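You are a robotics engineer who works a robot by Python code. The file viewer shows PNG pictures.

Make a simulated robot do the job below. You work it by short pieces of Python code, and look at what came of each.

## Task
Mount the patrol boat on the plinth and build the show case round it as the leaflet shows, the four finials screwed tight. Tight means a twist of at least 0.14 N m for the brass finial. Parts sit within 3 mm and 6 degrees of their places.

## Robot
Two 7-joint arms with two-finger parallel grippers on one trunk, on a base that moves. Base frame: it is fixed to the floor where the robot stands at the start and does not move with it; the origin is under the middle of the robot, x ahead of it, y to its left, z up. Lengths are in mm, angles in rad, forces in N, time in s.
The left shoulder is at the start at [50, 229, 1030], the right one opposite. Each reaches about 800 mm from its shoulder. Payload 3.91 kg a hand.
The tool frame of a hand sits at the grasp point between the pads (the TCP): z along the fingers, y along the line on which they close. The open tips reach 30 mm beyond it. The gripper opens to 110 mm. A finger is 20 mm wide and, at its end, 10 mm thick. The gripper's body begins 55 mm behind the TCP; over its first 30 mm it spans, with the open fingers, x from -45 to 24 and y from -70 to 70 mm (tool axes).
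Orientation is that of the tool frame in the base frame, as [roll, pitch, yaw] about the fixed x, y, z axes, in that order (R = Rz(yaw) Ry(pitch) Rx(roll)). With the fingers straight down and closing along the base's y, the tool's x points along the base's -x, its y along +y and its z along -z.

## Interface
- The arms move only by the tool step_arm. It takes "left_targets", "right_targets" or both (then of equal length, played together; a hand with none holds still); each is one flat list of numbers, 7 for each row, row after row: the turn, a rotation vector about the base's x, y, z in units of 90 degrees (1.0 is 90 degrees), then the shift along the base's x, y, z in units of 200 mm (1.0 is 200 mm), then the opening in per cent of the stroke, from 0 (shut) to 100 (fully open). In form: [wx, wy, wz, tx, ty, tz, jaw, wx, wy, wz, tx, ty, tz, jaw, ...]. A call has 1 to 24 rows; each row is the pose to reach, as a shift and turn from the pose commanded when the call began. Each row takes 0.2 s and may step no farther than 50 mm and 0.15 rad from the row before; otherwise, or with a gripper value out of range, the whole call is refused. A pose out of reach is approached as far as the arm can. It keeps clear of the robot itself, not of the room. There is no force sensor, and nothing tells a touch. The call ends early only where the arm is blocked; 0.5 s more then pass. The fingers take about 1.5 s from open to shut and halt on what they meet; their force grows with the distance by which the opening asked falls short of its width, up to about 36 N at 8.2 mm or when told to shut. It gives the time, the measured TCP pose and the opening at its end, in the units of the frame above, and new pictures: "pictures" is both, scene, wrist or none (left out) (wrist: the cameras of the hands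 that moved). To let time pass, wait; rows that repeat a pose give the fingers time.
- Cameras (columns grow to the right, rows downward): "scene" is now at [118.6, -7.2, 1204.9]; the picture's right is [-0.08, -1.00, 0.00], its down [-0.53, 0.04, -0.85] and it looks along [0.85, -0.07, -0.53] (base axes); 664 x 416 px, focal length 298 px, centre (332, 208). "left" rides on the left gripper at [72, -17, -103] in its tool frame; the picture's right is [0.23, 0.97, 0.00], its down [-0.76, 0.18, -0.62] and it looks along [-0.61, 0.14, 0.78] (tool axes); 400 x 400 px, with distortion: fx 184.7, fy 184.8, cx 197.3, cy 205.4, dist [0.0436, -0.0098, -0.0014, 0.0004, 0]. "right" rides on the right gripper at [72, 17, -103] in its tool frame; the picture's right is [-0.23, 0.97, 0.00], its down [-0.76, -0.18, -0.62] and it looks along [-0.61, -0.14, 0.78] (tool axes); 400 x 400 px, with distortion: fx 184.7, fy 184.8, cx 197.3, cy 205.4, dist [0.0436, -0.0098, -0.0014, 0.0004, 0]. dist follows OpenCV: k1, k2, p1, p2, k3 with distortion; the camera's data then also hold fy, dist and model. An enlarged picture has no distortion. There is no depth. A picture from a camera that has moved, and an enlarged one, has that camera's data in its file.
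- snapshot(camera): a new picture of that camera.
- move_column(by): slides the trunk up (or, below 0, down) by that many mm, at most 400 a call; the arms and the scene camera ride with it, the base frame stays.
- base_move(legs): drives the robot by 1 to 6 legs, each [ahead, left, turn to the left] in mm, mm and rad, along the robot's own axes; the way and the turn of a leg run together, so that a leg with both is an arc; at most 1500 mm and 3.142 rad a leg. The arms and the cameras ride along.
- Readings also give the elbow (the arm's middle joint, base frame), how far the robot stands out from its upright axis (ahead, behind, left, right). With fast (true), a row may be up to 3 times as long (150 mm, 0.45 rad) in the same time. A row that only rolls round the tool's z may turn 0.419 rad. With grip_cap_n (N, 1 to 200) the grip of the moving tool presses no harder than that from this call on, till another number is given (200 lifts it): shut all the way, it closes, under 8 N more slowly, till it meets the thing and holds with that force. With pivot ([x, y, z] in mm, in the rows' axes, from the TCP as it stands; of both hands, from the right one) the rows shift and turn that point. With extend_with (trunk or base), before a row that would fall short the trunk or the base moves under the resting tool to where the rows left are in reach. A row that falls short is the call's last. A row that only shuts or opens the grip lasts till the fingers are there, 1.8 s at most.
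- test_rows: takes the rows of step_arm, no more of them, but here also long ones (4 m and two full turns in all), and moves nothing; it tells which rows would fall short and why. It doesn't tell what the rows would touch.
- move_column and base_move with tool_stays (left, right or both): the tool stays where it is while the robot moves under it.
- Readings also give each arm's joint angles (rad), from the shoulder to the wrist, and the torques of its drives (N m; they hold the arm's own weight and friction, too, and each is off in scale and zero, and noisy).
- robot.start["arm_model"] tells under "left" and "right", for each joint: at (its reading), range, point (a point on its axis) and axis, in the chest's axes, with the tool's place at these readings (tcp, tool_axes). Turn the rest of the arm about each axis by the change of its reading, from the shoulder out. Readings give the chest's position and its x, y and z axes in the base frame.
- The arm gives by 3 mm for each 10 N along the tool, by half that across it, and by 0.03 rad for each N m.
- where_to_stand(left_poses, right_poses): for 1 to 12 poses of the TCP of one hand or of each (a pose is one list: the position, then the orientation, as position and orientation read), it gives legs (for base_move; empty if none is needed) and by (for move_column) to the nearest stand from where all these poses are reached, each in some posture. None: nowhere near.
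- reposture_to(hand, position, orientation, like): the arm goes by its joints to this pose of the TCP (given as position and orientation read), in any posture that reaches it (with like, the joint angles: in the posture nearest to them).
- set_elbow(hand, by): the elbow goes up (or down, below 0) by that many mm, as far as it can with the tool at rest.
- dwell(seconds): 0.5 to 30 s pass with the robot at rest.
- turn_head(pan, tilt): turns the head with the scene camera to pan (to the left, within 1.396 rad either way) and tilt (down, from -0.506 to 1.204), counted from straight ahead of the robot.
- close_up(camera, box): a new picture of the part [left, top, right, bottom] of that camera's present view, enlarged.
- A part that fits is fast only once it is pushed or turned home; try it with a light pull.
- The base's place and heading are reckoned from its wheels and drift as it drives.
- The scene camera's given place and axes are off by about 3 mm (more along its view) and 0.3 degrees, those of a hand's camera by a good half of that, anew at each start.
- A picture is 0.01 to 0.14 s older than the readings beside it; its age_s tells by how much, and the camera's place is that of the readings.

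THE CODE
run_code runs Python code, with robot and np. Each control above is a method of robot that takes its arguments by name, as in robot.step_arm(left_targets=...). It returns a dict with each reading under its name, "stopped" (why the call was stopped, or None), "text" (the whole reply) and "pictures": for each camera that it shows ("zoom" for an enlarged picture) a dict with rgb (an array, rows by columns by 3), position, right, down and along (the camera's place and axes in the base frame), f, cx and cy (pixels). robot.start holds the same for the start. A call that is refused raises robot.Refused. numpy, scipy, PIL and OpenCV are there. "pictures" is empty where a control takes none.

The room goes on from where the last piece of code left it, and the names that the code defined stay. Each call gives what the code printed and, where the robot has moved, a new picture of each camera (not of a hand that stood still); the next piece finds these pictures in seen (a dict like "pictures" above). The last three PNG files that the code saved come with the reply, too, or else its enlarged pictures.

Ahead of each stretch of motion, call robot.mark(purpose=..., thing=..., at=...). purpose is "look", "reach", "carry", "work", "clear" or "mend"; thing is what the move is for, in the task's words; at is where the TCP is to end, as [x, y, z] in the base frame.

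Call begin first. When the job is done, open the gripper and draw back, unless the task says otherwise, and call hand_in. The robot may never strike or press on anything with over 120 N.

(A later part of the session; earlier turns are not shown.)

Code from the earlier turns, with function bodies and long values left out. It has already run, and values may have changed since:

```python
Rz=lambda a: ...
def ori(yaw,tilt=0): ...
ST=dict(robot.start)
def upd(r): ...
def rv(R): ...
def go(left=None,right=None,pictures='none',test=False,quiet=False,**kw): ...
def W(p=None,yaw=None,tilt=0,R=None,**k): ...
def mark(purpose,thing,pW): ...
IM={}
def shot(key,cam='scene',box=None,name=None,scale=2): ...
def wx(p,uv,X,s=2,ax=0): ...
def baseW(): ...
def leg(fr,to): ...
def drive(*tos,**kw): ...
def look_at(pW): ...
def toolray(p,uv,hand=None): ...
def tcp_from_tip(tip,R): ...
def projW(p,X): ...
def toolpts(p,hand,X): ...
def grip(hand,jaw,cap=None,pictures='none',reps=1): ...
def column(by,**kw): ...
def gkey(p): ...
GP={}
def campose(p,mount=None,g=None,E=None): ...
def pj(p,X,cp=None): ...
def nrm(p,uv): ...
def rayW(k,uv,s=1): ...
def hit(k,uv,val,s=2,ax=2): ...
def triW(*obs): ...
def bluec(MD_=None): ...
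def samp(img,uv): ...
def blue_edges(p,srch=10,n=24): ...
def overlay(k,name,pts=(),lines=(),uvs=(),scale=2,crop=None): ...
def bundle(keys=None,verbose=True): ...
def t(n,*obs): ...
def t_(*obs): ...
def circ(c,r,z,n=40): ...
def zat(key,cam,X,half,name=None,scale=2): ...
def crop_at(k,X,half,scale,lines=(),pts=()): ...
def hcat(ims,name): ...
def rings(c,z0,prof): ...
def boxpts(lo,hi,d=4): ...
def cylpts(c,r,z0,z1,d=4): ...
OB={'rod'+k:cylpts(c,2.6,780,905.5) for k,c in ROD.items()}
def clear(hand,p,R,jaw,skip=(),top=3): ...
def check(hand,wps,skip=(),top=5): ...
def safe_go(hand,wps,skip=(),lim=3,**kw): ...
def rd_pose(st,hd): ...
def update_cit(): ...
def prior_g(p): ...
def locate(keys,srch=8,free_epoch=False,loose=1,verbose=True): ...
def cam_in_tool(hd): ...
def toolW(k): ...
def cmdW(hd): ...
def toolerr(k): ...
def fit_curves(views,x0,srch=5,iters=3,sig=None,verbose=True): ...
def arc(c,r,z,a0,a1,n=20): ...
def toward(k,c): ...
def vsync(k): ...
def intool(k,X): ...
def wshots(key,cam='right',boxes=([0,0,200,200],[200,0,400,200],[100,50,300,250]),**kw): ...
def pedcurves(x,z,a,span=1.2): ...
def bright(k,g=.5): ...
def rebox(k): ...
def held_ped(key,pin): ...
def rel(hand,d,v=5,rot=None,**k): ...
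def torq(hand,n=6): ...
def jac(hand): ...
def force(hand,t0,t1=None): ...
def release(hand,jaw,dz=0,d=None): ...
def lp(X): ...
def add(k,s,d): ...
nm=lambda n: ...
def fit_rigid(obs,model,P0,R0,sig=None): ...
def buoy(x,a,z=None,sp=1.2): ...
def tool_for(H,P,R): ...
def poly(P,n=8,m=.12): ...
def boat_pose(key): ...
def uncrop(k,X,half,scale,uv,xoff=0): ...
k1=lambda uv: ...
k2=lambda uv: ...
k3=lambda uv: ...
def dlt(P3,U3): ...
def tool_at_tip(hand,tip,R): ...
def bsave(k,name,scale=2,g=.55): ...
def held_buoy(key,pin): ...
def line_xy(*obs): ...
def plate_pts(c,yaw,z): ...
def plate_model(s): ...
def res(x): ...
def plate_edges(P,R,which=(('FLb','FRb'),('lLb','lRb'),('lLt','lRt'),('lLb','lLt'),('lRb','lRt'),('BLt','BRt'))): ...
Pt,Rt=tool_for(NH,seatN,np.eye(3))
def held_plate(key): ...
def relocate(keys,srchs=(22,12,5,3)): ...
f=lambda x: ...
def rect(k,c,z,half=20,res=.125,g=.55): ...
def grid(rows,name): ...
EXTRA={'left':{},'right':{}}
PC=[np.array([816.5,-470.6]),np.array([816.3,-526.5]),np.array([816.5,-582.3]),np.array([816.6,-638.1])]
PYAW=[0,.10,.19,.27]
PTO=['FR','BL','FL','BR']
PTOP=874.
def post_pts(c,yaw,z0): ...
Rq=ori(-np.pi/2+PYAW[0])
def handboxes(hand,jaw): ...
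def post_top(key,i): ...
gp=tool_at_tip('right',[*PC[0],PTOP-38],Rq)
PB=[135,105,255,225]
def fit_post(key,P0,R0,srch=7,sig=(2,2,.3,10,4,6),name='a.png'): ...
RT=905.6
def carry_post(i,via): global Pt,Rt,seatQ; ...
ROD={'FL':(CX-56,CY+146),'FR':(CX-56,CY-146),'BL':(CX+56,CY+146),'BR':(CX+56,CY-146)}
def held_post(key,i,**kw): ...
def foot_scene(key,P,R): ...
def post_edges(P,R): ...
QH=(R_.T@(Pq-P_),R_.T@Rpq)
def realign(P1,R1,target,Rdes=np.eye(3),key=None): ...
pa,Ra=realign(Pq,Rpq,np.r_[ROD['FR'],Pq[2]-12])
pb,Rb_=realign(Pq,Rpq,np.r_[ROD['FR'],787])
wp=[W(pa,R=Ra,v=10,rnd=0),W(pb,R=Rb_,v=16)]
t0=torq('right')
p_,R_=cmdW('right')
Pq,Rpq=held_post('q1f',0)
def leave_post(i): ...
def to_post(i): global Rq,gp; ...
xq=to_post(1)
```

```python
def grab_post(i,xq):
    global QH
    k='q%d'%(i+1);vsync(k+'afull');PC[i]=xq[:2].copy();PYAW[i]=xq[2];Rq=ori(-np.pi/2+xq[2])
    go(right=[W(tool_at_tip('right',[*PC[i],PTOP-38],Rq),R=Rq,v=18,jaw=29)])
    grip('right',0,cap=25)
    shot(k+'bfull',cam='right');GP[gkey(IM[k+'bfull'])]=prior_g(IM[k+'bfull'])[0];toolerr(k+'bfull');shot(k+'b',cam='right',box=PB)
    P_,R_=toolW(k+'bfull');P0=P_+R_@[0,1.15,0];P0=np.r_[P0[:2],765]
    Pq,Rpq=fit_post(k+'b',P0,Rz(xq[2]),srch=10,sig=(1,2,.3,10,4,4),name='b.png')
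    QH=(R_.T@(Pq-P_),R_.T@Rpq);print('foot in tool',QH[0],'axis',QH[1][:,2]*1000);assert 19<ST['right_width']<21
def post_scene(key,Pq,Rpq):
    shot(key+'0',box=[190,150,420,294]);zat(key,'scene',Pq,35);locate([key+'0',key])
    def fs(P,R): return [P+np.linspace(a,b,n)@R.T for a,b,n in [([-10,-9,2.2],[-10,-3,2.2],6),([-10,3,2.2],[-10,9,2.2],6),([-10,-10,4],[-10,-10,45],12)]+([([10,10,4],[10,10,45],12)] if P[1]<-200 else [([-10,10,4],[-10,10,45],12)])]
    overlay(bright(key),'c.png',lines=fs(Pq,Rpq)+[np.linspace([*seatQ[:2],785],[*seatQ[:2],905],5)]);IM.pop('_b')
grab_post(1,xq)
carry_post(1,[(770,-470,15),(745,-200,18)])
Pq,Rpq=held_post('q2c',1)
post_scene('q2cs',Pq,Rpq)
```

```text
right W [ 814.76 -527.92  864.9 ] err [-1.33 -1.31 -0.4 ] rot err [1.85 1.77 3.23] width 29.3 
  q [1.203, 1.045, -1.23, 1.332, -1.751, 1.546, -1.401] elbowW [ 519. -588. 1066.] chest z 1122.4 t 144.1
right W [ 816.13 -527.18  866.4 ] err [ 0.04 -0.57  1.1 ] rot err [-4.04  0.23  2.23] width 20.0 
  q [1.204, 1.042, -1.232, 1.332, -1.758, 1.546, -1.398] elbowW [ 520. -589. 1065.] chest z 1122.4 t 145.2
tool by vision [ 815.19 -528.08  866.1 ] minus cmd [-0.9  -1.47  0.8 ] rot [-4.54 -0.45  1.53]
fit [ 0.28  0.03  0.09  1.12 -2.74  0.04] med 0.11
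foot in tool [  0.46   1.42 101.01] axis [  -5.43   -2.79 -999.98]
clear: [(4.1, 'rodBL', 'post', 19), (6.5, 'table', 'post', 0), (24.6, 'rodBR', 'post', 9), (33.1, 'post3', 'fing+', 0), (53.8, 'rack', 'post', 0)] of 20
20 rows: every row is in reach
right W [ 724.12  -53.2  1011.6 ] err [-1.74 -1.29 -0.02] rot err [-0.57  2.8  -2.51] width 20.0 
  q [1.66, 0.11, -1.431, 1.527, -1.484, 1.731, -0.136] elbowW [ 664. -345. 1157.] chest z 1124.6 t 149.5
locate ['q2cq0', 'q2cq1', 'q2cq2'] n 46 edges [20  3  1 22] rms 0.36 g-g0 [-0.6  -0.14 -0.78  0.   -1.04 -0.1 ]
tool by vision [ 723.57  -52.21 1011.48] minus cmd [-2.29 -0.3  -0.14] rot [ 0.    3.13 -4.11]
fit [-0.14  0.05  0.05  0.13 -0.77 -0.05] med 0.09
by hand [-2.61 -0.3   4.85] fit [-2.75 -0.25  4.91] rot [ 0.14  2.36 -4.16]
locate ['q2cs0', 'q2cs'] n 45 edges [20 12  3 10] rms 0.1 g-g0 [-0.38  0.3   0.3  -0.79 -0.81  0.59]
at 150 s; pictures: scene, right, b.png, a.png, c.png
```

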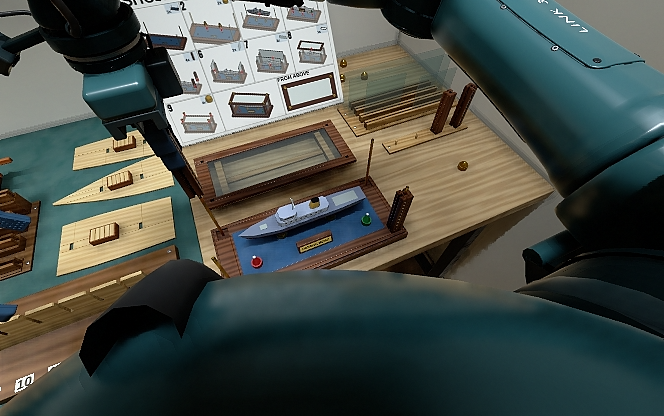

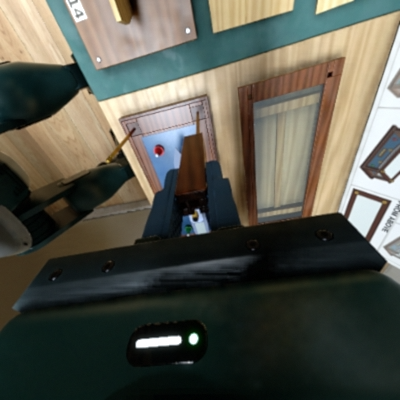

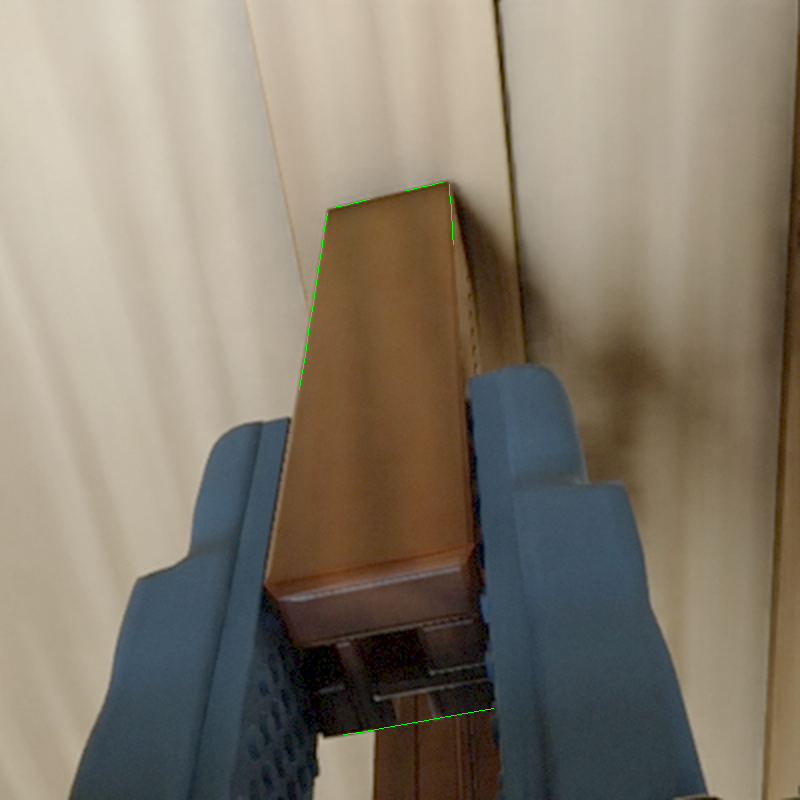

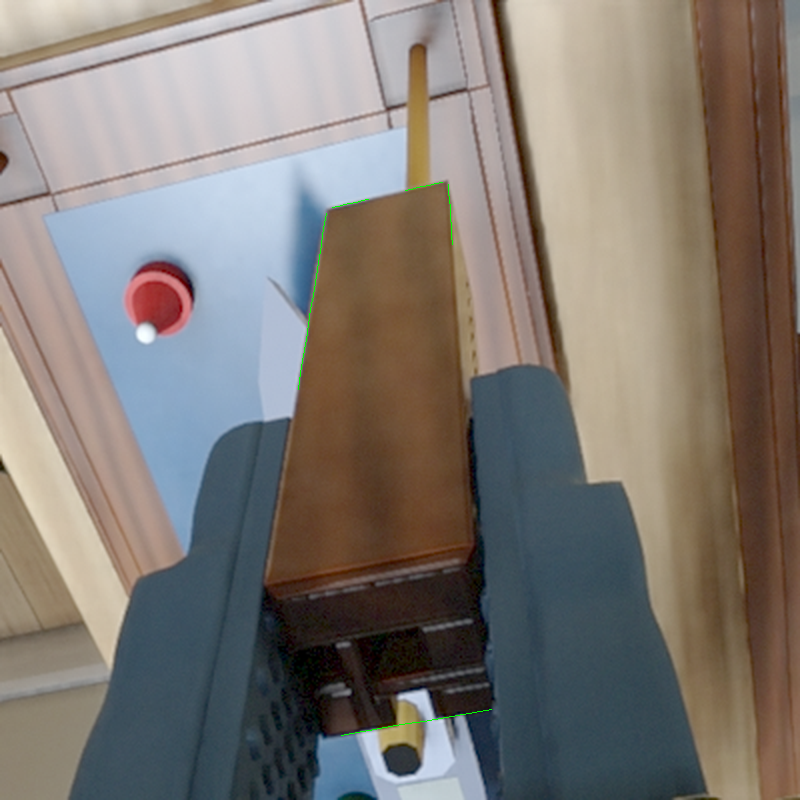

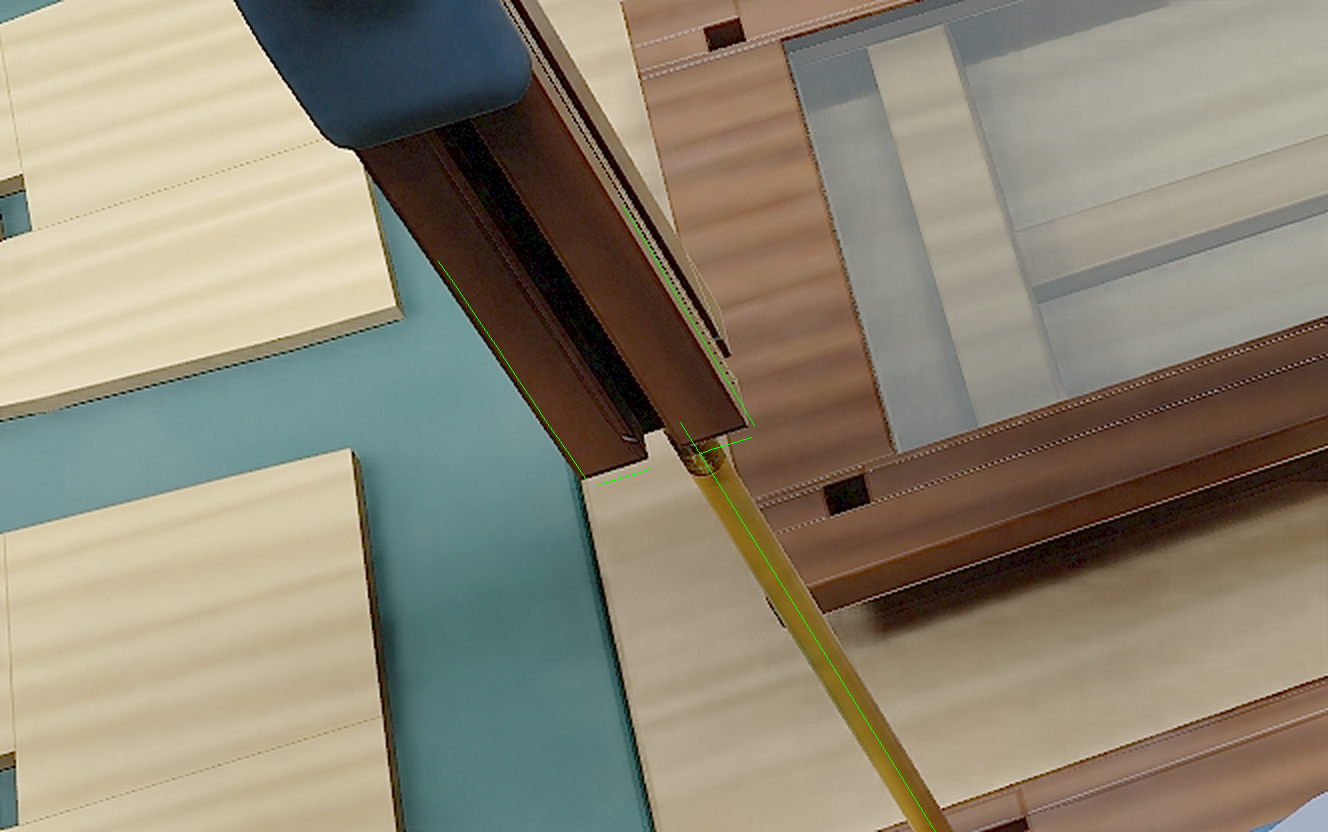

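```python
X,e=triW(('q2cs',(583,479),2),('q2c',(328,209),2));print(X-seatQ-[-10,10,2.2],e)
shot('q2cLfull',cam='left');shot('q2cL0',cam='left',box=[130,115,240,225]);zat('q2cL','left',seatQ,25);locate(['q2cL0','q2cL'])
overlay(bright('q2cL'),'a.png',lines=post_edges(Pq,Rpq)[:4]+[np.linspace([*seatQ[:2],785],[*seatQ[:2],RT],5)],scale=2.5);IM.pop('_b');
```

```text
[-2.29  0.2   6.36] [0.0, 0.0]
locate ['q2cL0', 'q2cL'] n 75 edges [24  6 33 12] rms 0.1 g-g0 [-0.17  0.38  0.06 -0.91 -0.99  0.21]
at 150 s; pictures: a.png
```

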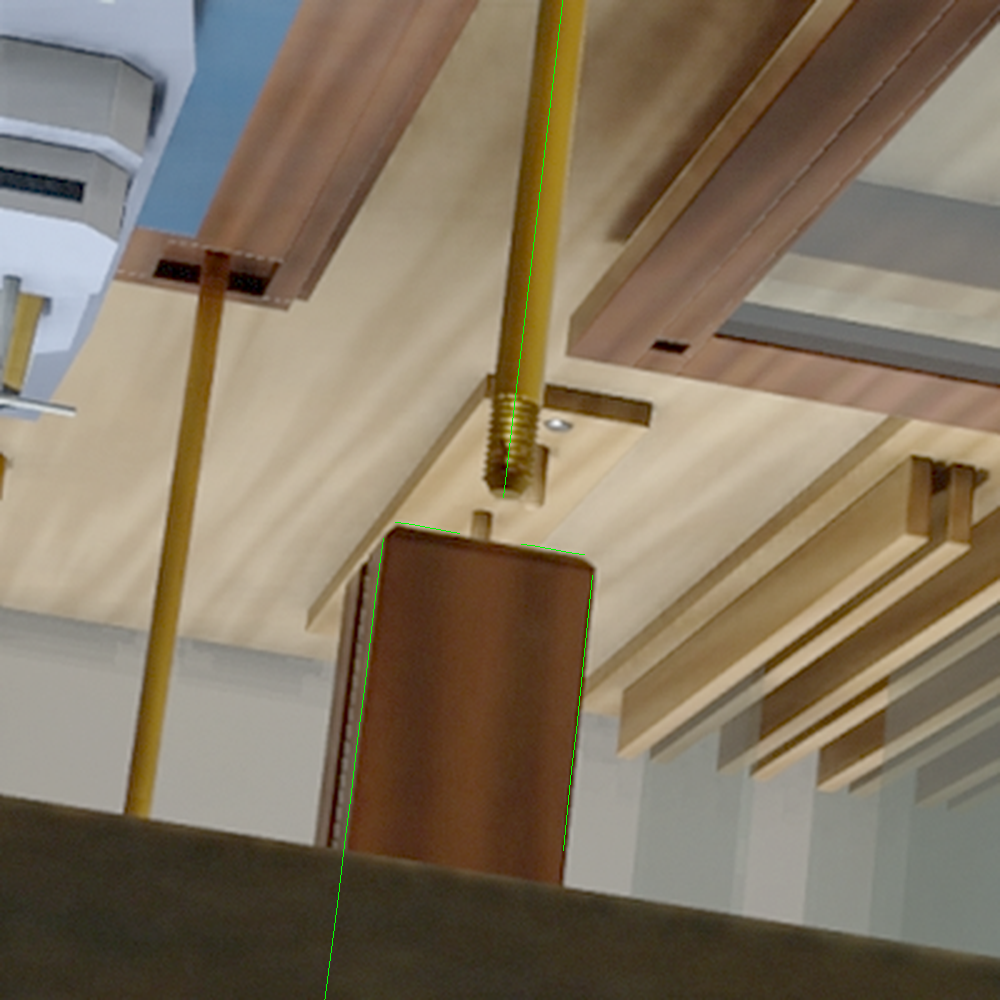

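```python
def thread_post(i,d,key):
    global t0
    t0=torq('right');p_,R_=cmdW('right');mark('work','corner post',Pt-[0,0,125]);dR=Rz(-rv(Rpq)[2]*.7)
    go(right=[W(p_+[d[0],d[1],-2.5],R=dR@R_,v=2.2),W(p_+[d[0],d[1],-11],v=3),W(p_+[d[0],d[1],-23],v=6)])
    F=force('right',t0);return held_post(key,i),F
def seat_post(i,Pq,Rpq,key):
    pa,Ra=realign(Pq,Rpq,np.r_[ROD[PTO[i]],Pq[2]-12]);pb,Rb_=realign(Pq,Rpq,np.r_[ROD[PTO[i]],786]);pc,_=realign(Pq,Rpq,np.r_[ROD[PTO[i]],776])
    safe_go('right',[W(pa,R=Ra,v=10,rnd=0),W(pb,R=Rb_,v=17,rnd=0),W(pc,R=Rb_,v=3.5)],skip=('rod'+PTO[i],'plinth'),lim=1)
    force('right',t0);Pq,Rpq=held_post(key,i);print('foot z',Pq[2]);return Pq,Rpq
(Pq,Rpq),F=thread_post(1,[2.5,0.0],'q2d')
assert Pq[2]<RT-14 and abs(F[2])<4
Pq,Rpq=seat_post(1,Pq,Rpq,'q2e')
```

```text
right W [727.51 -53.37 987.  ] err [-0.85 -1.46 -1.62] rot err [-2.59  2.79  3.58] width 20.0 
  q [1.621, 0.113, -1.463, 1.534, -1.52, 1.695, -0.15] elbowW [ 668. -346. 1142.] chest z 1124.6 t 151.6
dtau [ 0.07  0.89  0.34  0.27  0.17 -0.07  0.  ] force by hand [-0.68  0.25  0.77]
locate ['q2dq0', 'q2dq1', 'q2dq2'] n 44 edges [18  0  2 24] rms 0.59 g-g0 [-1.08 -0.46 -0.91  0.78 -1.89 -0.1 ]
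tool by vision [726.1  -52.27 987.49] minus cmd [-2.26 -0.35 -1.12] rot [-1.59  4.22  1.41]
fit [-0.13  0.04  0.04 -0.23 -1.06  0.02] med 0.14
by hand [ -0.19  -0.51 -19.13] fit [ -0.31  -0.47 -19.09] rot [-1.82  3.16  4.34]
clear: [(17.1, 'table', 'post', 10), (33.0, 'boat', 'post', 4), (55.2, 'lid', 'post', 10), (62.1, 'rodFL', 'rail', 10), (72.6, 'redL', 'post', 10)] of 11
11 rows: every row is in reach
right W [728.19 -53.89 879.4 ] err [-0.16 -2.25  1.29] rot err [ 4.62  2.96 -2.05] width 20.0 
  q [1.45, 0.124, -1.604, 1.538, -1.686, 1.52, -0.148] elbowW [ 665. -347. 1085.] chest z 1124.6 t 154.0
dtau [-0.97 -1.37 -0.29  0.69 -0.06 -0.58 -0.04] force by hand [ 0.39  3.12 -2.71]
locate ['q2eq0', 'q2eq1', 'q2eq2'] n 32 edges [12  0  0 20] rms 0.12 g-g0 [-0.84 -0.8  -0.5   0.77 -0.98  0.21]
tool by vision [726.73 -52.74 879.15] minus cmd [-1.62 -1.1   1.04] rot [ 5.63  3.83 -3.6 ]
fit [-0.18 -0.11  0.03 -1.3  -0.74  0.4 ] med 0.05
by hand [   0.81   -0.08 -127.47] fit [   0.62   -0.19 -127.44] rot [ 6.14 -0.07 -4.64]
foot z 778.1622848751167
at 154 s; pictures: scene, right, a.png
```

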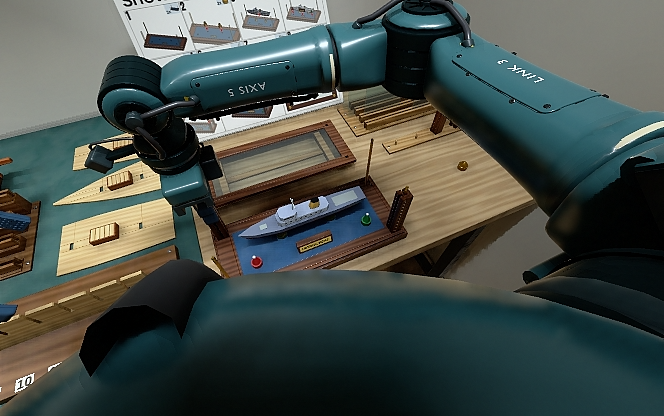

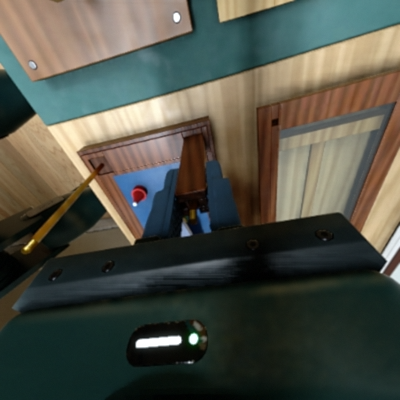

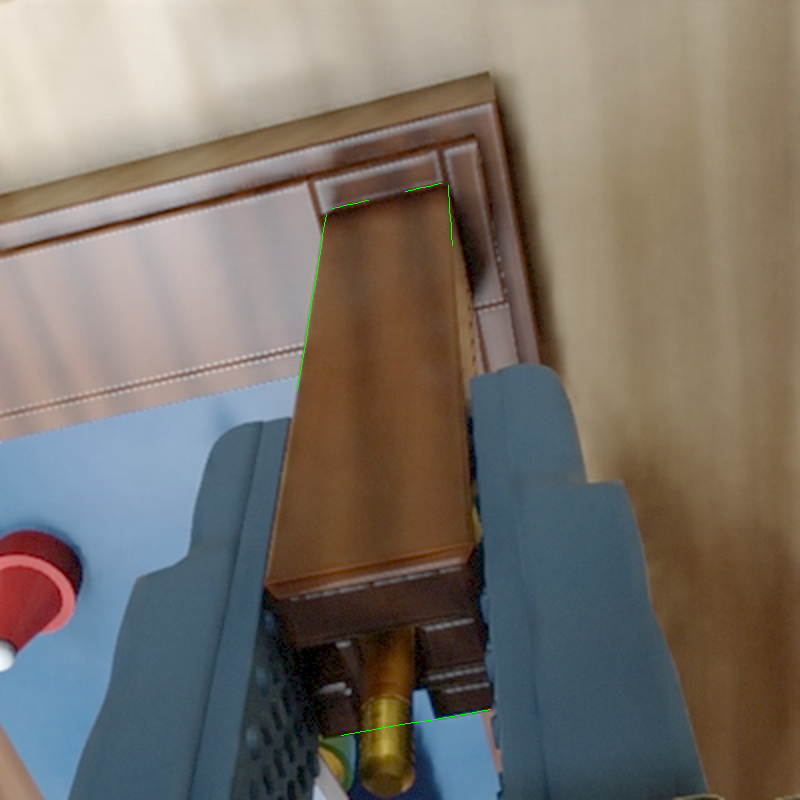

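```python
import inspect
names=['W','go','safe_go','check','clear','rel','grip','release','mark','cmdW','sync','vsync','report','column','drive','baseW','look_at','relocate','shot','zat','bsave','bright','overlay','crop_at','hcat','grid','rect','locate','wshots','toolW','toolerr','intool','tool_at_tip','tool_for','realign','pj','hit','triW','t','fit_curves','fit_rigid','circ','arc','rings','poly','toward','boxpts','cylpts','torq','force','leave_post','to_post','grab_post','carry_post','held_post','post_scene','thread_post','seat_post','post_edges','fit_post','ori','prior_g','gkey']
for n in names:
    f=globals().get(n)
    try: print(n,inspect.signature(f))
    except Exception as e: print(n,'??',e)
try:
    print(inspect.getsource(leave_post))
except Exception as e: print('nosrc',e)
print(OB.keys())
print(cmdW('right'))
```

```text
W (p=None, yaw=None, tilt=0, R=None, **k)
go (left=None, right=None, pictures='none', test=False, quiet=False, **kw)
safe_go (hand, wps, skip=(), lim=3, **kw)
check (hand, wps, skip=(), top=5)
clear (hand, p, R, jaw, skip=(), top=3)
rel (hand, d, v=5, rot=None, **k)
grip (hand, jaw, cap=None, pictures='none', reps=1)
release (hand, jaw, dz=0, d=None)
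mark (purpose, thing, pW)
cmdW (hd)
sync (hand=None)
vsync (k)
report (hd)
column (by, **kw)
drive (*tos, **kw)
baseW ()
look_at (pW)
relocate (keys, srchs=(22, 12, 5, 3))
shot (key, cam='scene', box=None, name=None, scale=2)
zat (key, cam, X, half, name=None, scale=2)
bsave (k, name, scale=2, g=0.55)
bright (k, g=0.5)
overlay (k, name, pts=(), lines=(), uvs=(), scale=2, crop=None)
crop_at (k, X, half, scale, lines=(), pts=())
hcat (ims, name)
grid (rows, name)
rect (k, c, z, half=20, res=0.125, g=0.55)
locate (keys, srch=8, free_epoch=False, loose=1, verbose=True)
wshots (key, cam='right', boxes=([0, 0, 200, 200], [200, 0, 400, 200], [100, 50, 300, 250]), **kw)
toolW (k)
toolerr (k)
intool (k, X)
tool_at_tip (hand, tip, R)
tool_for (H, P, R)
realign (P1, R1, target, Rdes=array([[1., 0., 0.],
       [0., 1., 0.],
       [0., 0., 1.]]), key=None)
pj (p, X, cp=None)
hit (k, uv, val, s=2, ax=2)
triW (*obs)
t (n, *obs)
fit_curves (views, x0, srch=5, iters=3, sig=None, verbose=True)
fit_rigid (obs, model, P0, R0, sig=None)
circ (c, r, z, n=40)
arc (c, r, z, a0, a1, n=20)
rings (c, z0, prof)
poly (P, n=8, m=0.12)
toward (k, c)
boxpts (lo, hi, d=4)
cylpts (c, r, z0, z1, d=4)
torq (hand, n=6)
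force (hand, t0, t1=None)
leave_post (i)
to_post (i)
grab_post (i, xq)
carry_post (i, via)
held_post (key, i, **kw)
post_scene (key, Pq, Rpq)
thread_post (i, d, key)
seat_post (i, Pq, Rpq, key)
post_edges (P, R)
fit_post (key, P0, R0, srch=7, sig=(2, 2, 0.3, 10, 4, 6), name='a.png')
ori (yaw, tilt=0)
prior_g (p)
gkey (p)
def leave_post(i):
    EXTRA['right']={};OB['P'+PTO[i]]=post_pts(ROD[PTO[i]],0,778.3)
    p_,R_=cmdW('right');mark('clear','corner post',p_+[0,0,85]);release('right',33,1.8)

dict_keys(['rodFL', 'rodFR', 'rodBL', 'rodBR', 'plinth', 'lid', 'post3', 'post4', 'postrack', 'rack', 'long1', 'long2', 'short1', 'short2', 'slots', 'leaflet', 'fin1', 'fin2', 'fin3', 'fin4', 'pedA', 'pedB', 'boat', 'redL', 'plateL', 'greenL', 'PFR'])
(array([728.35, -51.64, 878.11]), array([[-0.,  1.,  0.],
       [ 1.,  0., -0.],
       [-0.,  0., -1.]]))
at 154 s; pictures: none, as the robot has not moved
```

```python
leave_post(1); xq=to_post(2)
```

```text
right W [728.07 -52.18 880.1 ] err [-0.28 -0.55  0.19] rot err [ 4.62  2.96 -2.05] width 32.9 
  q [1.45, 0.122, -1.602, 1.536, -1.686, 1.52, -0.148] elbowW [ 665. -346. 1087.] chest z 1124.5 t 154.7
clear: [(4.0, 'PBL', 'tip-', 0), (11.4, 'rodBL', 'tip-', 0), (15.7, 'post3', 'tip+', 18), (34.4, 'rodBR', 'tip-', 10), (35.2, 'boat', 'tip-', 0)] of 19
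19 rows: every row is in reach
right W [ 813.27 -583.79  917.1 ] err [-2.07 -1.68 -0.2 ] rot err [-0.68  3.53  2.01] width 32.9 
  q [1.442, 1.101, -1.436, 1.211, -1.634, 1.571, -1.656] elbowW [ 514. -594. 1110.] chest z 1126.7 t 159.0
tool by vision [ 813.02 -584.33  917.9 ] minus cmd [-2.32 -2.21  0.6 ] rot [-1.24  3.68  2.22]
fit [ 817.03 -583.98    0.2 ] med 0.4
yaw 199.86961672482303
at 159 s; pictures: scene, right, a.png, b.png
```

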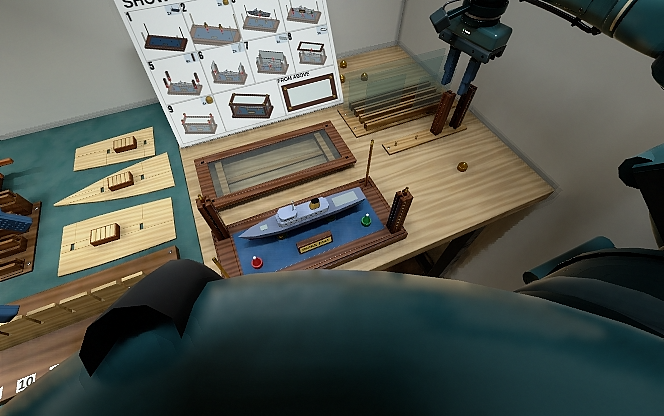

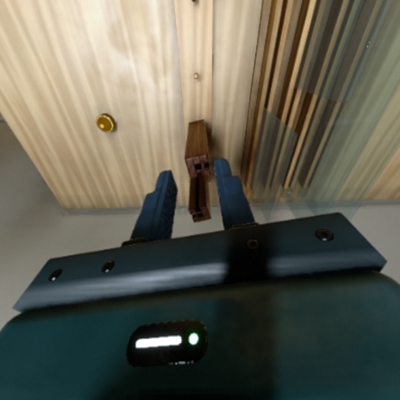

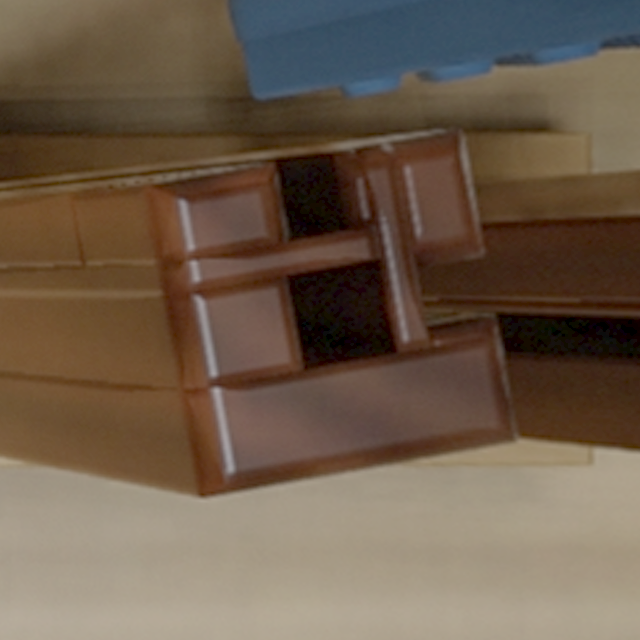

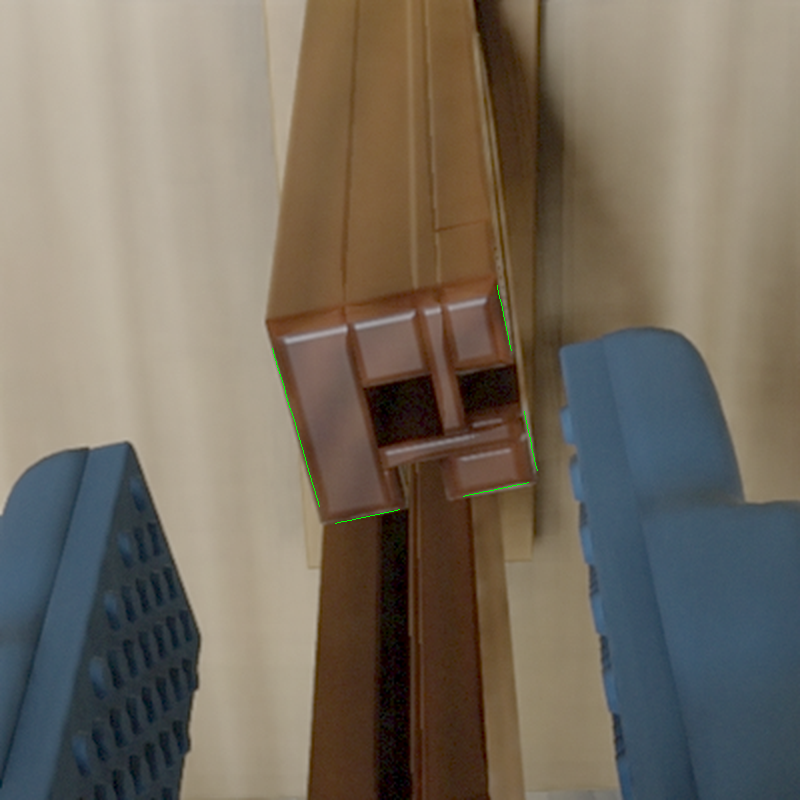

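```python
print(PTO)
grab_post(2,xq); carry_post(2,[(770,-520,15),(665,-220,18)])
Pq,Rpq=held_post('q3c',2)
post_scene('q3cs',Pq,Rpq)
```

```text
['FR', 'BL', 'FL', 'BR']
right W [ 817.12 -582.42  864.  ] err [ 1.24  1.38 -1.3 ] rot err [-1.09  5.49 -7.86] width 29.3 
  q [1.342, 1.068, -1.454, 1.161, -1.639, 1.456, -1.67] elbowW [ 520. -590. 1093.] chest z 1126.7 t 160.2
right W [ 816.28 -582.07  864.7 ] err [ 0.41  1.73 -0.6 ] rot err [-4.59 -2.54 -6.86] width 19.7 
  q [1.342, 1.075, -1.454, 1.176, -1.644, 1.449, -1.663] elbowW [ 518. -592. 1091.] chest z 1126.7 t 161.3
tool by vision [ 816.26 -582.82  864.7 ] minus cmd [ 0.38  0.99 -0.6 ] rot [-4.79 -2.25 -7.92]
fit [ 0.38 -1.22  0.12 11.85 -2.05 -1.48] med 0.21
foot in tool [-0.76  1.16 99.59] axis [ -16.37   -3.   -999.86]
clear: [(4.1, 'rodFL', 'post', 21), (7.9, 'table', 'post', 0), (15.8, 'rodBR', 'post', 10), (31.3, 'post4', 'fing-', 1), (53.1, 'rack', 'post', 0)] of 22
22 rows: every row is in reach
right W [ 615.19  -48.87 1010.2 ] err [1.03 0.74 0.03] rot err [-1.64 -1.39 -3.57] width 19.7 
  q [1.672, 0.101, -1.433, 1.887, -1.422, 1.696, 0.241] elbowW [ 663. -339. 1165.] chest z 1130.3 t 166.2
locate ['q3cq0', 'q3cq1', 'q3cq2'] n 29 edges [10  3  0 16] rms 0.54 g-g0 [-0.46 -0.68 -0.25  1.01 -0.57 -0.38]
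tool by vision [ 613.75  -47.42 1010.1 ] minus cmd [-0.4   2.18 -0.07] rot [-0.6  -0.58 -2.83]
fit [ 0.03  0.12  0.06 -0.54 -1.59 -1.28] med 0.18
by hand [-0.35  2.12  4.93] fit [-0.32  2.24  5.  ] rot [-1.14 -2.17 -4.12]
locate ['q3cs0', 'q3cs'] n 47 edges [20 12  2 13] rms 0.4 g-g0 [-0.44  0.3   0.32 -0.82 -0.74  0.2 ]
at 166 s; pictures: scene, right, b.png, a.png, c.png
```

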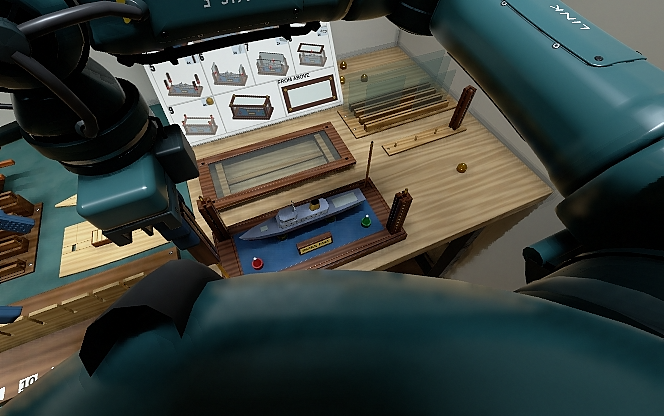

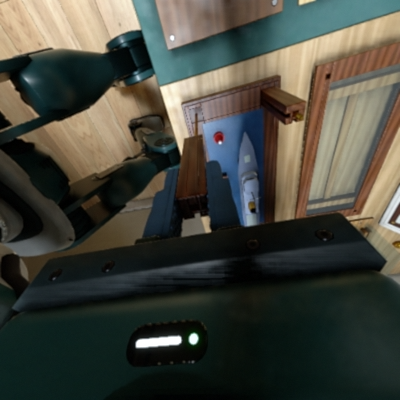

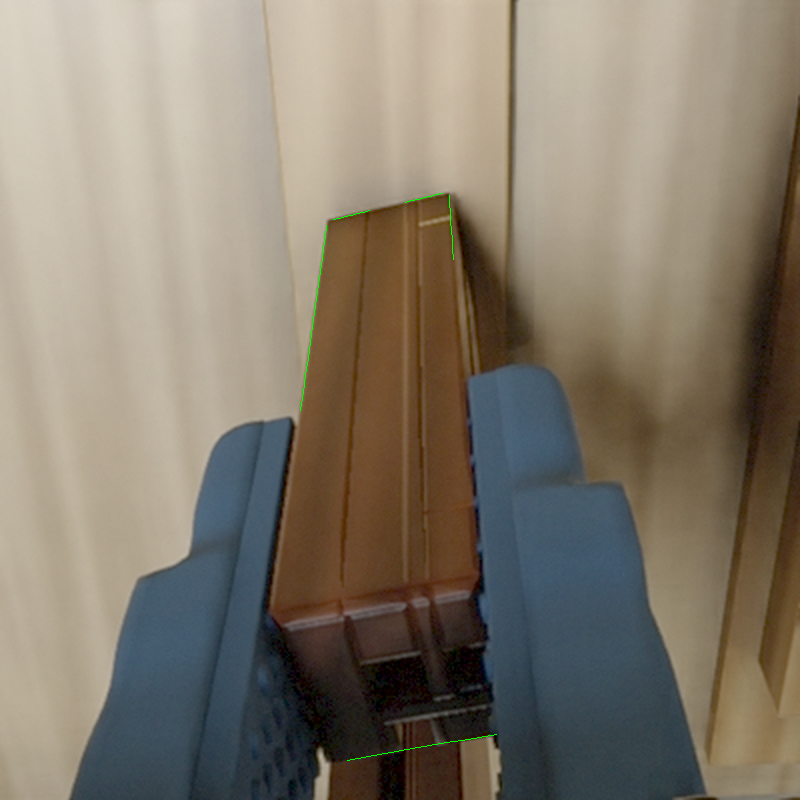

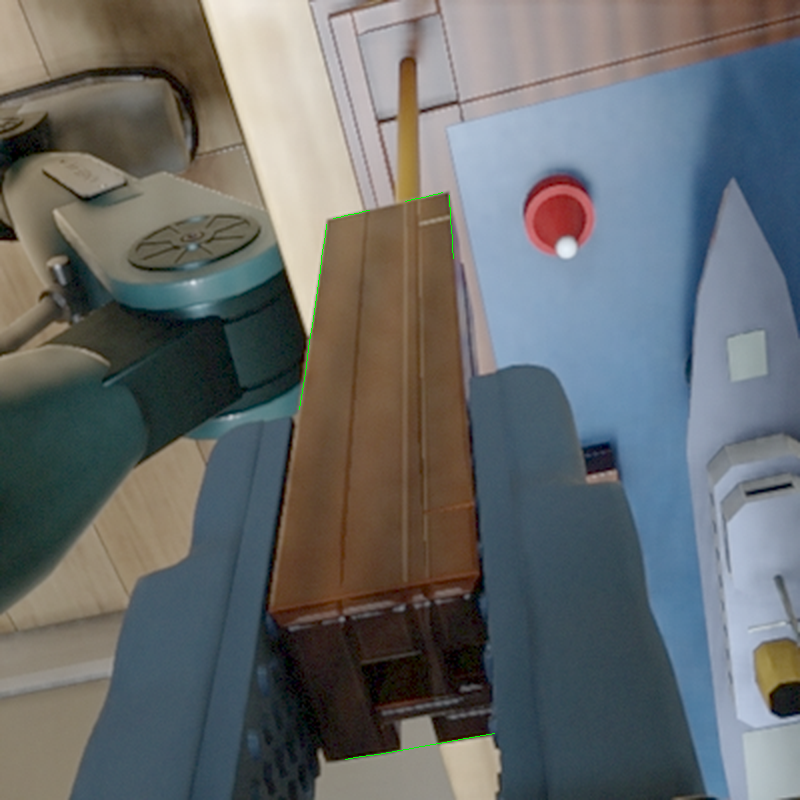

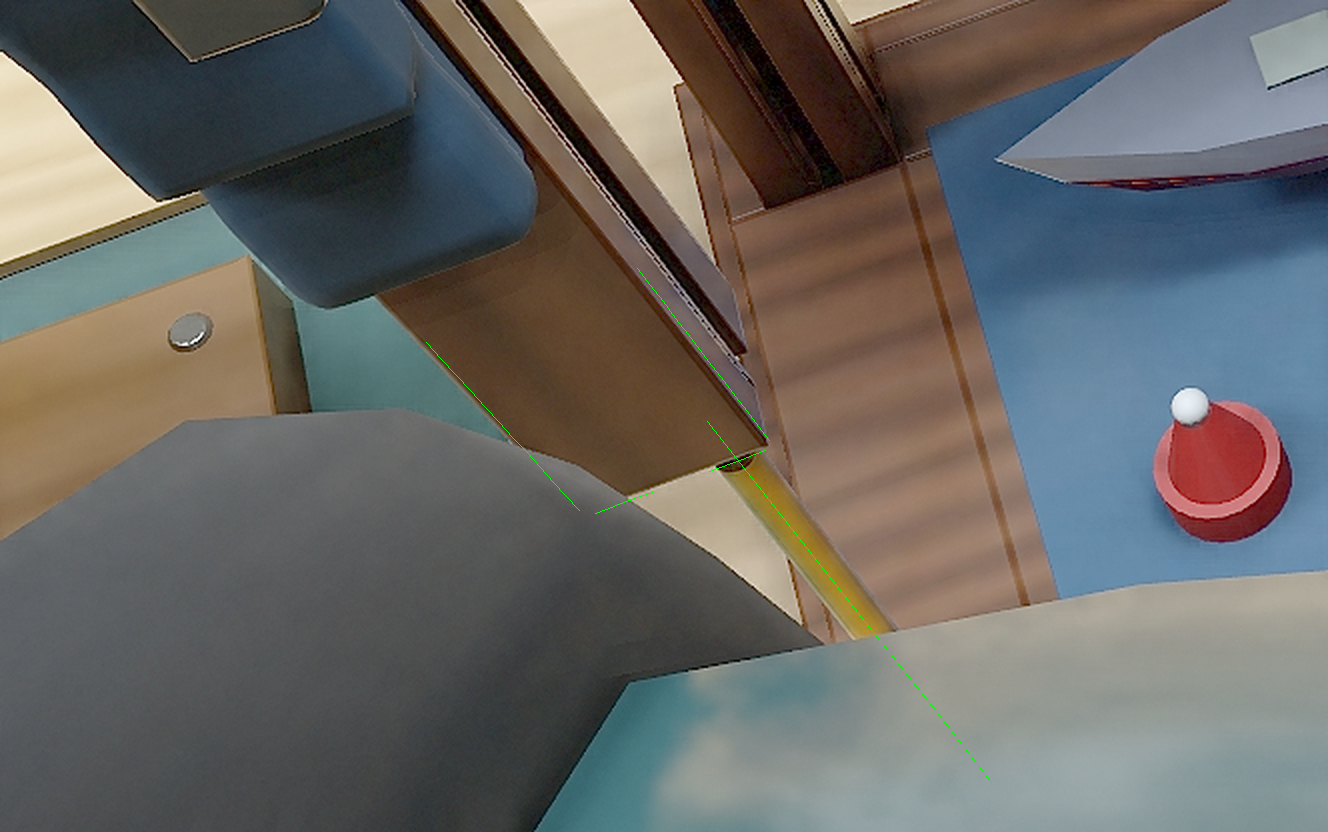

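```python
(Pq,Rpq),F=thread_post(2,(0.1,-2.5),'q3d')
assert Pq[2]<RT-14 and abs(F[2])<4
Pq,Rpq=seat_post(2,Pq,Rpq,'q3e')
```

```text
right W [614.94 -50.05 986.  ] err [ 0.69  2.06 -1.17] rot err [-1.64 -1.4  -6.45] width 19.7 
  q [1.634, 0.112, -1.477, 1.909, -1.471, 1.663, 0.243] elbowW [ 667. -341. 1152.] chest z 1130.3 t 168.1
dtau [ 0.25 -0.89  0.03  0.79  0.03 -0.12 -0.07] force by hand [-0.65  0.59  0.  ]
locate ['q3dq0', 'q3dq1', 'q3dq2'] n 24 edges [ 6  0  3 15] rms 0.12 g-g0 [-0.61 -0.22 -0.22  0.36 -0.7  -0.29]
tool by vision [614.   -49.85 985.88] minus cmd [-0.25  2.26 -1.29] rot [-0.91 -0.86 -6.06]
fit [ 0.02  0.06  0.05 -0.91 -1.51 -1.03] med 0.14
by hand [ -0.07  -0.34 -19.28] fit [ -0.05  -0.28 -19.23] rot [-1.82 -2.37 -4.21]
clear: [(17.0, 'table', 'post', 10), (26.8, 'redL', 'post', 9), (50.8, 'boat', 'post', 4), (58.4, 'rodBL', 'rail', 10), (63.5, 'PBL', 'rail', 10)] of 11
11 rows: every row is in reach
right W [616.53 -52.08 878.3 ] err [ 1.99 -0.07  1.5 ] rot err [ 1.56 -0.78 -1.7 ] width 19.7 
  q [1.459, 0.117, -1.679, 1.899, -1.707, 1.506, 0.225] elbowW [ 664. -345. 1095.] chest z 1130.4 t 170.5
dtau [-1.58 -2.88 -1.    1.66 -0.03 -0.89 -0.05] force by hand [-1.82  4.6  -4.93]
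locate ['q3eq0', 'q3eq1', 'q3eq2'] n 35 edges [ 4  0 16 15] rms 0.47 g-g0 [-0.7  -0.83  0.8   0.78 -1.37  0.15]
tool by vision [614.63 -51.16 876.83] minus cmd [0.09 0.86 0.03] rot [ 1.57  0.83 -3.76]
fit [ 0.08  0.36  0.07  2.06 -1.08 -0.87] med 0.2
by hand [   0.17   -1.21 -128.35] fit [   0.25   -0.85 -128.27] rot [5.45 2.11 2.47]
foot z 777.3257243806812
at 171 s; pictures: scene, right, a.png
```

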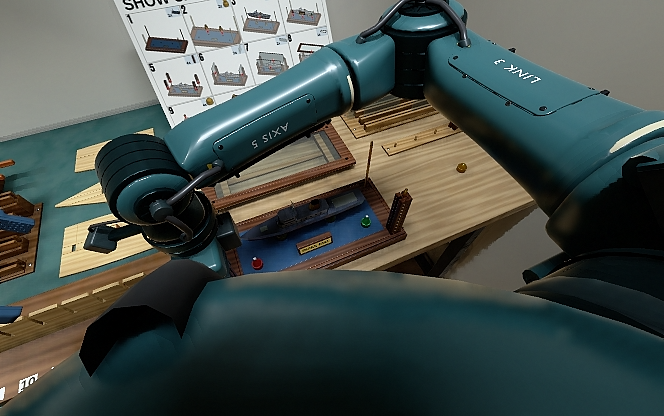

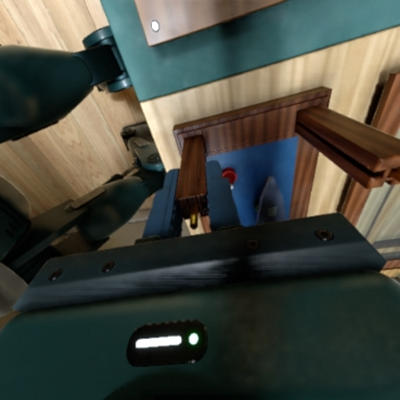

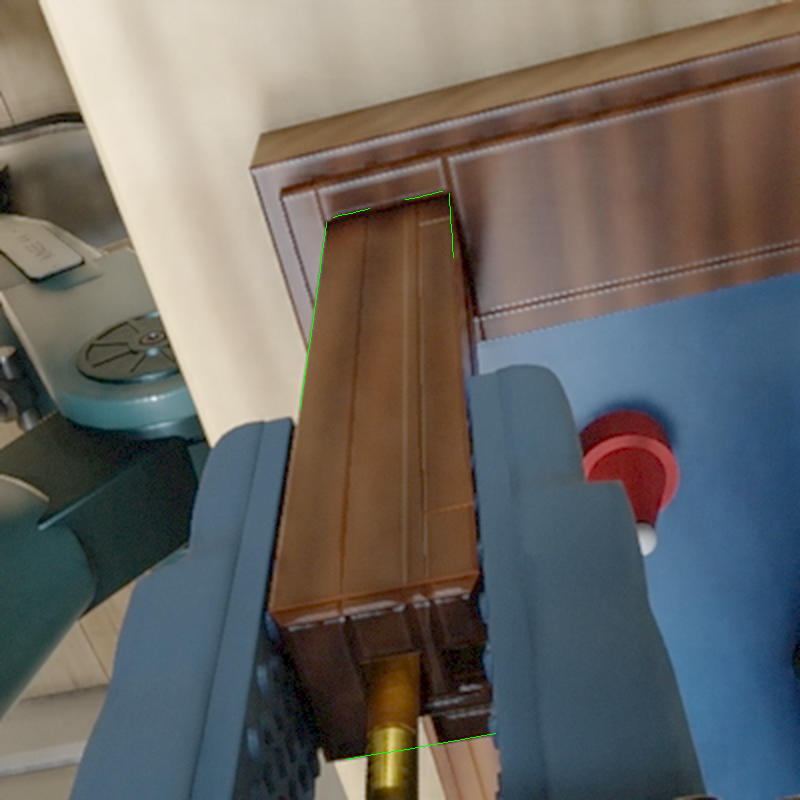

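```python
leave_post(2); xq=to_post(3)
```

```text
right W [616.22 -51.36 877.9 ] err [ 1.68  0.65 -0.7 ] rot err [ 1.56 -0.78 -1.7 ] width 33.6 
  q [1.459, 0.115, -1.679, 1.897, -1.707, 1.504, 0.225] elbowW [ 664. -345. 1095.] chest z 1130.3 t 171.2
clear: [(5.8, 'PFL', 'fing-', 0), (13.1, 'rodFL', 'fing-', 0), (14.8, 'wallR', 'wrist', 20), (15.7, 'post4', 'tip-', 20), (30.0, 'rodBR', 'tip+', 10)] of 21
21 rows: every row is in reach
right W [ 816.8  -638.22  916.9 ] err [ 1.37 -0.21 -0.4 ] rot err [-0.16  0.57 -0.99] width 33.6 
  q [1.461, 1.08, -1.471, 0.995, -1.616, 1.545, -1.925] elbowW [ 517. -589. 1117.] chest z 1132.3 t 175.8
tool by vision [ 815.35 -638.22  916.88] minus cmd [-0.08 -0.21 -0.42] rot [ 1.11  0.06 -2.07]
fit [ 816.46 -638.82    0.27] med 0.03
yaw 268.16806341103774
at 176 s; pictures: scene, right, a.png, b.png
```

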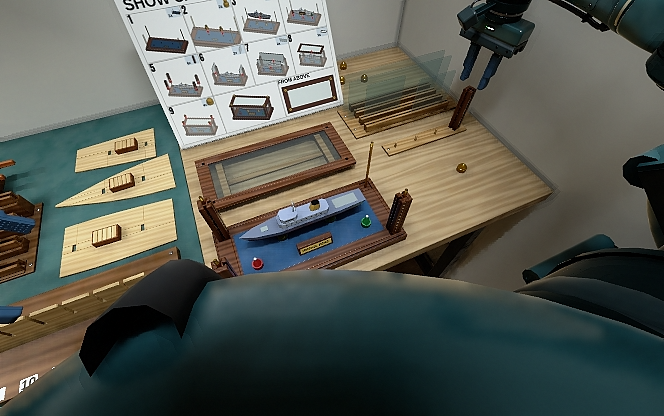

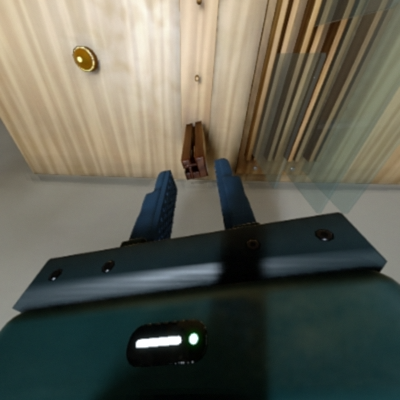

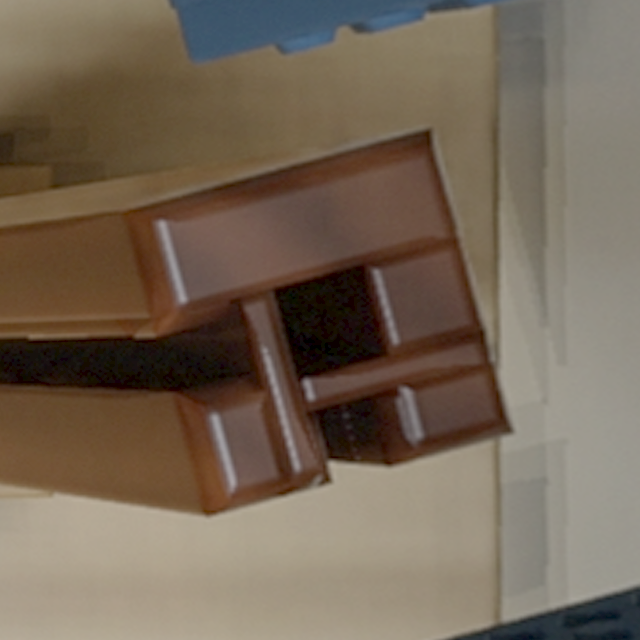

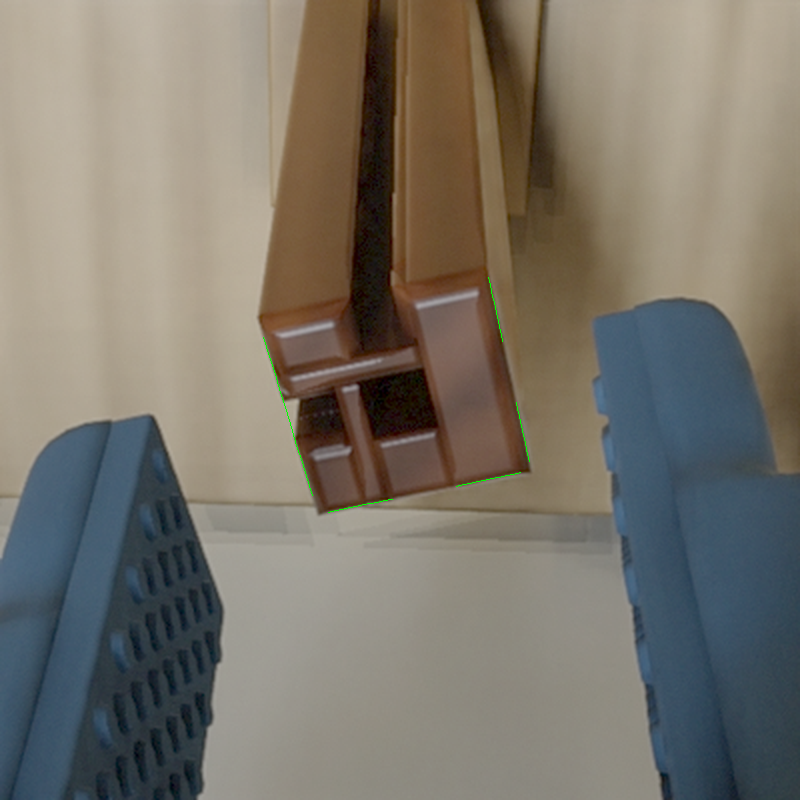

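```python
grab_post(3,xq); carry_post(3,[(775,-545,15)])
Pq,Rpq=held_post('q4c',3)
post_scene('q4cs',Pq,Rpq)
```

```text
right W [ 815.45 -636.78  864.5 ] err [ 0.16  1.95 -0.8 ] rot err [-2.09  0.04  0.84] width 29.7 
  q [1.356, 1.058, -1.48, 0.965, -1.602, 1.429, -1.932] elbowW [ 525. -588. 1098.] chest z 1132.3 t 176.9
right W [ 816.75 -635.91  865.8 ] err [1.46 2.82 0.5 ] rot err [-2.18  4.16  0.84] width 19.6 
  q [1.358, 1.056, -1.482, 0.962, -1.604, 1.433, -1.932] elbowW [ 525. -588. 1098.] chest z 1132.3 t 178.3
tool by vision [ 816.54 -636.51  865.03] minus cmd [ 1.25  2.22 -0.27] rot [-2.58  3.3  -0.6 ]
fit [ 1.32  1.25 -0.1  -9.44  2.33 -0.15] med 0.13
foot in tool [  1.02   3.14 100.12] axis [   6.88    0.88 -999.98]
clear: [(4.1, 'rodBR', 'post', 15), (7.3, 'table', 'post', 0), (14.2, 'wallR', 'wrist', 2), (51.7, 'rack', 'post', 0), (55.8, 'short2', 'fing+', 0)] of 16
16 rows: every row is in reach
right W [ 726.2  -344.11 1011.7 ] err [2.43 1.6  0.99] rot err [1.12 2.48 4.45] width 19.6 
  q [1.606, 0.99, -1.384, 1.944, -1.468, 1.759, -0.604] elbowW [ 544. -575. 1142.] chest z 1132.6 t 181.7
locate ['q4cq0', 'q4cq1', 'q4cq2'] n 35 edges [20 15  0  0] rms 0.07 g-g0 [-0.56 -0.61 -0.47  1.04 -0.85 -0.13]
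tool by vision [ 724.8  -343.22 1011.25] minus cmd [1.03 2.48 0.54] rot [2.11 1.69 3.84]
fit [ 0.04  0.21  0.02  1.72  0.4  -0.02] med 0.04
by hand [0.86 2.7  5.54] fit [0.9  2.92 5.56] rot [3.84 2.08 3.82]
locate ['q4cs0', 'q4cs'] n 46 edges [20 12  4 10] rms 0.45 g-g0 [-0.36  0.31  0.31 -0.79 -0.78  0.39]
at 182 s; pictures: scene, right, b.png, a.png, c.png
```

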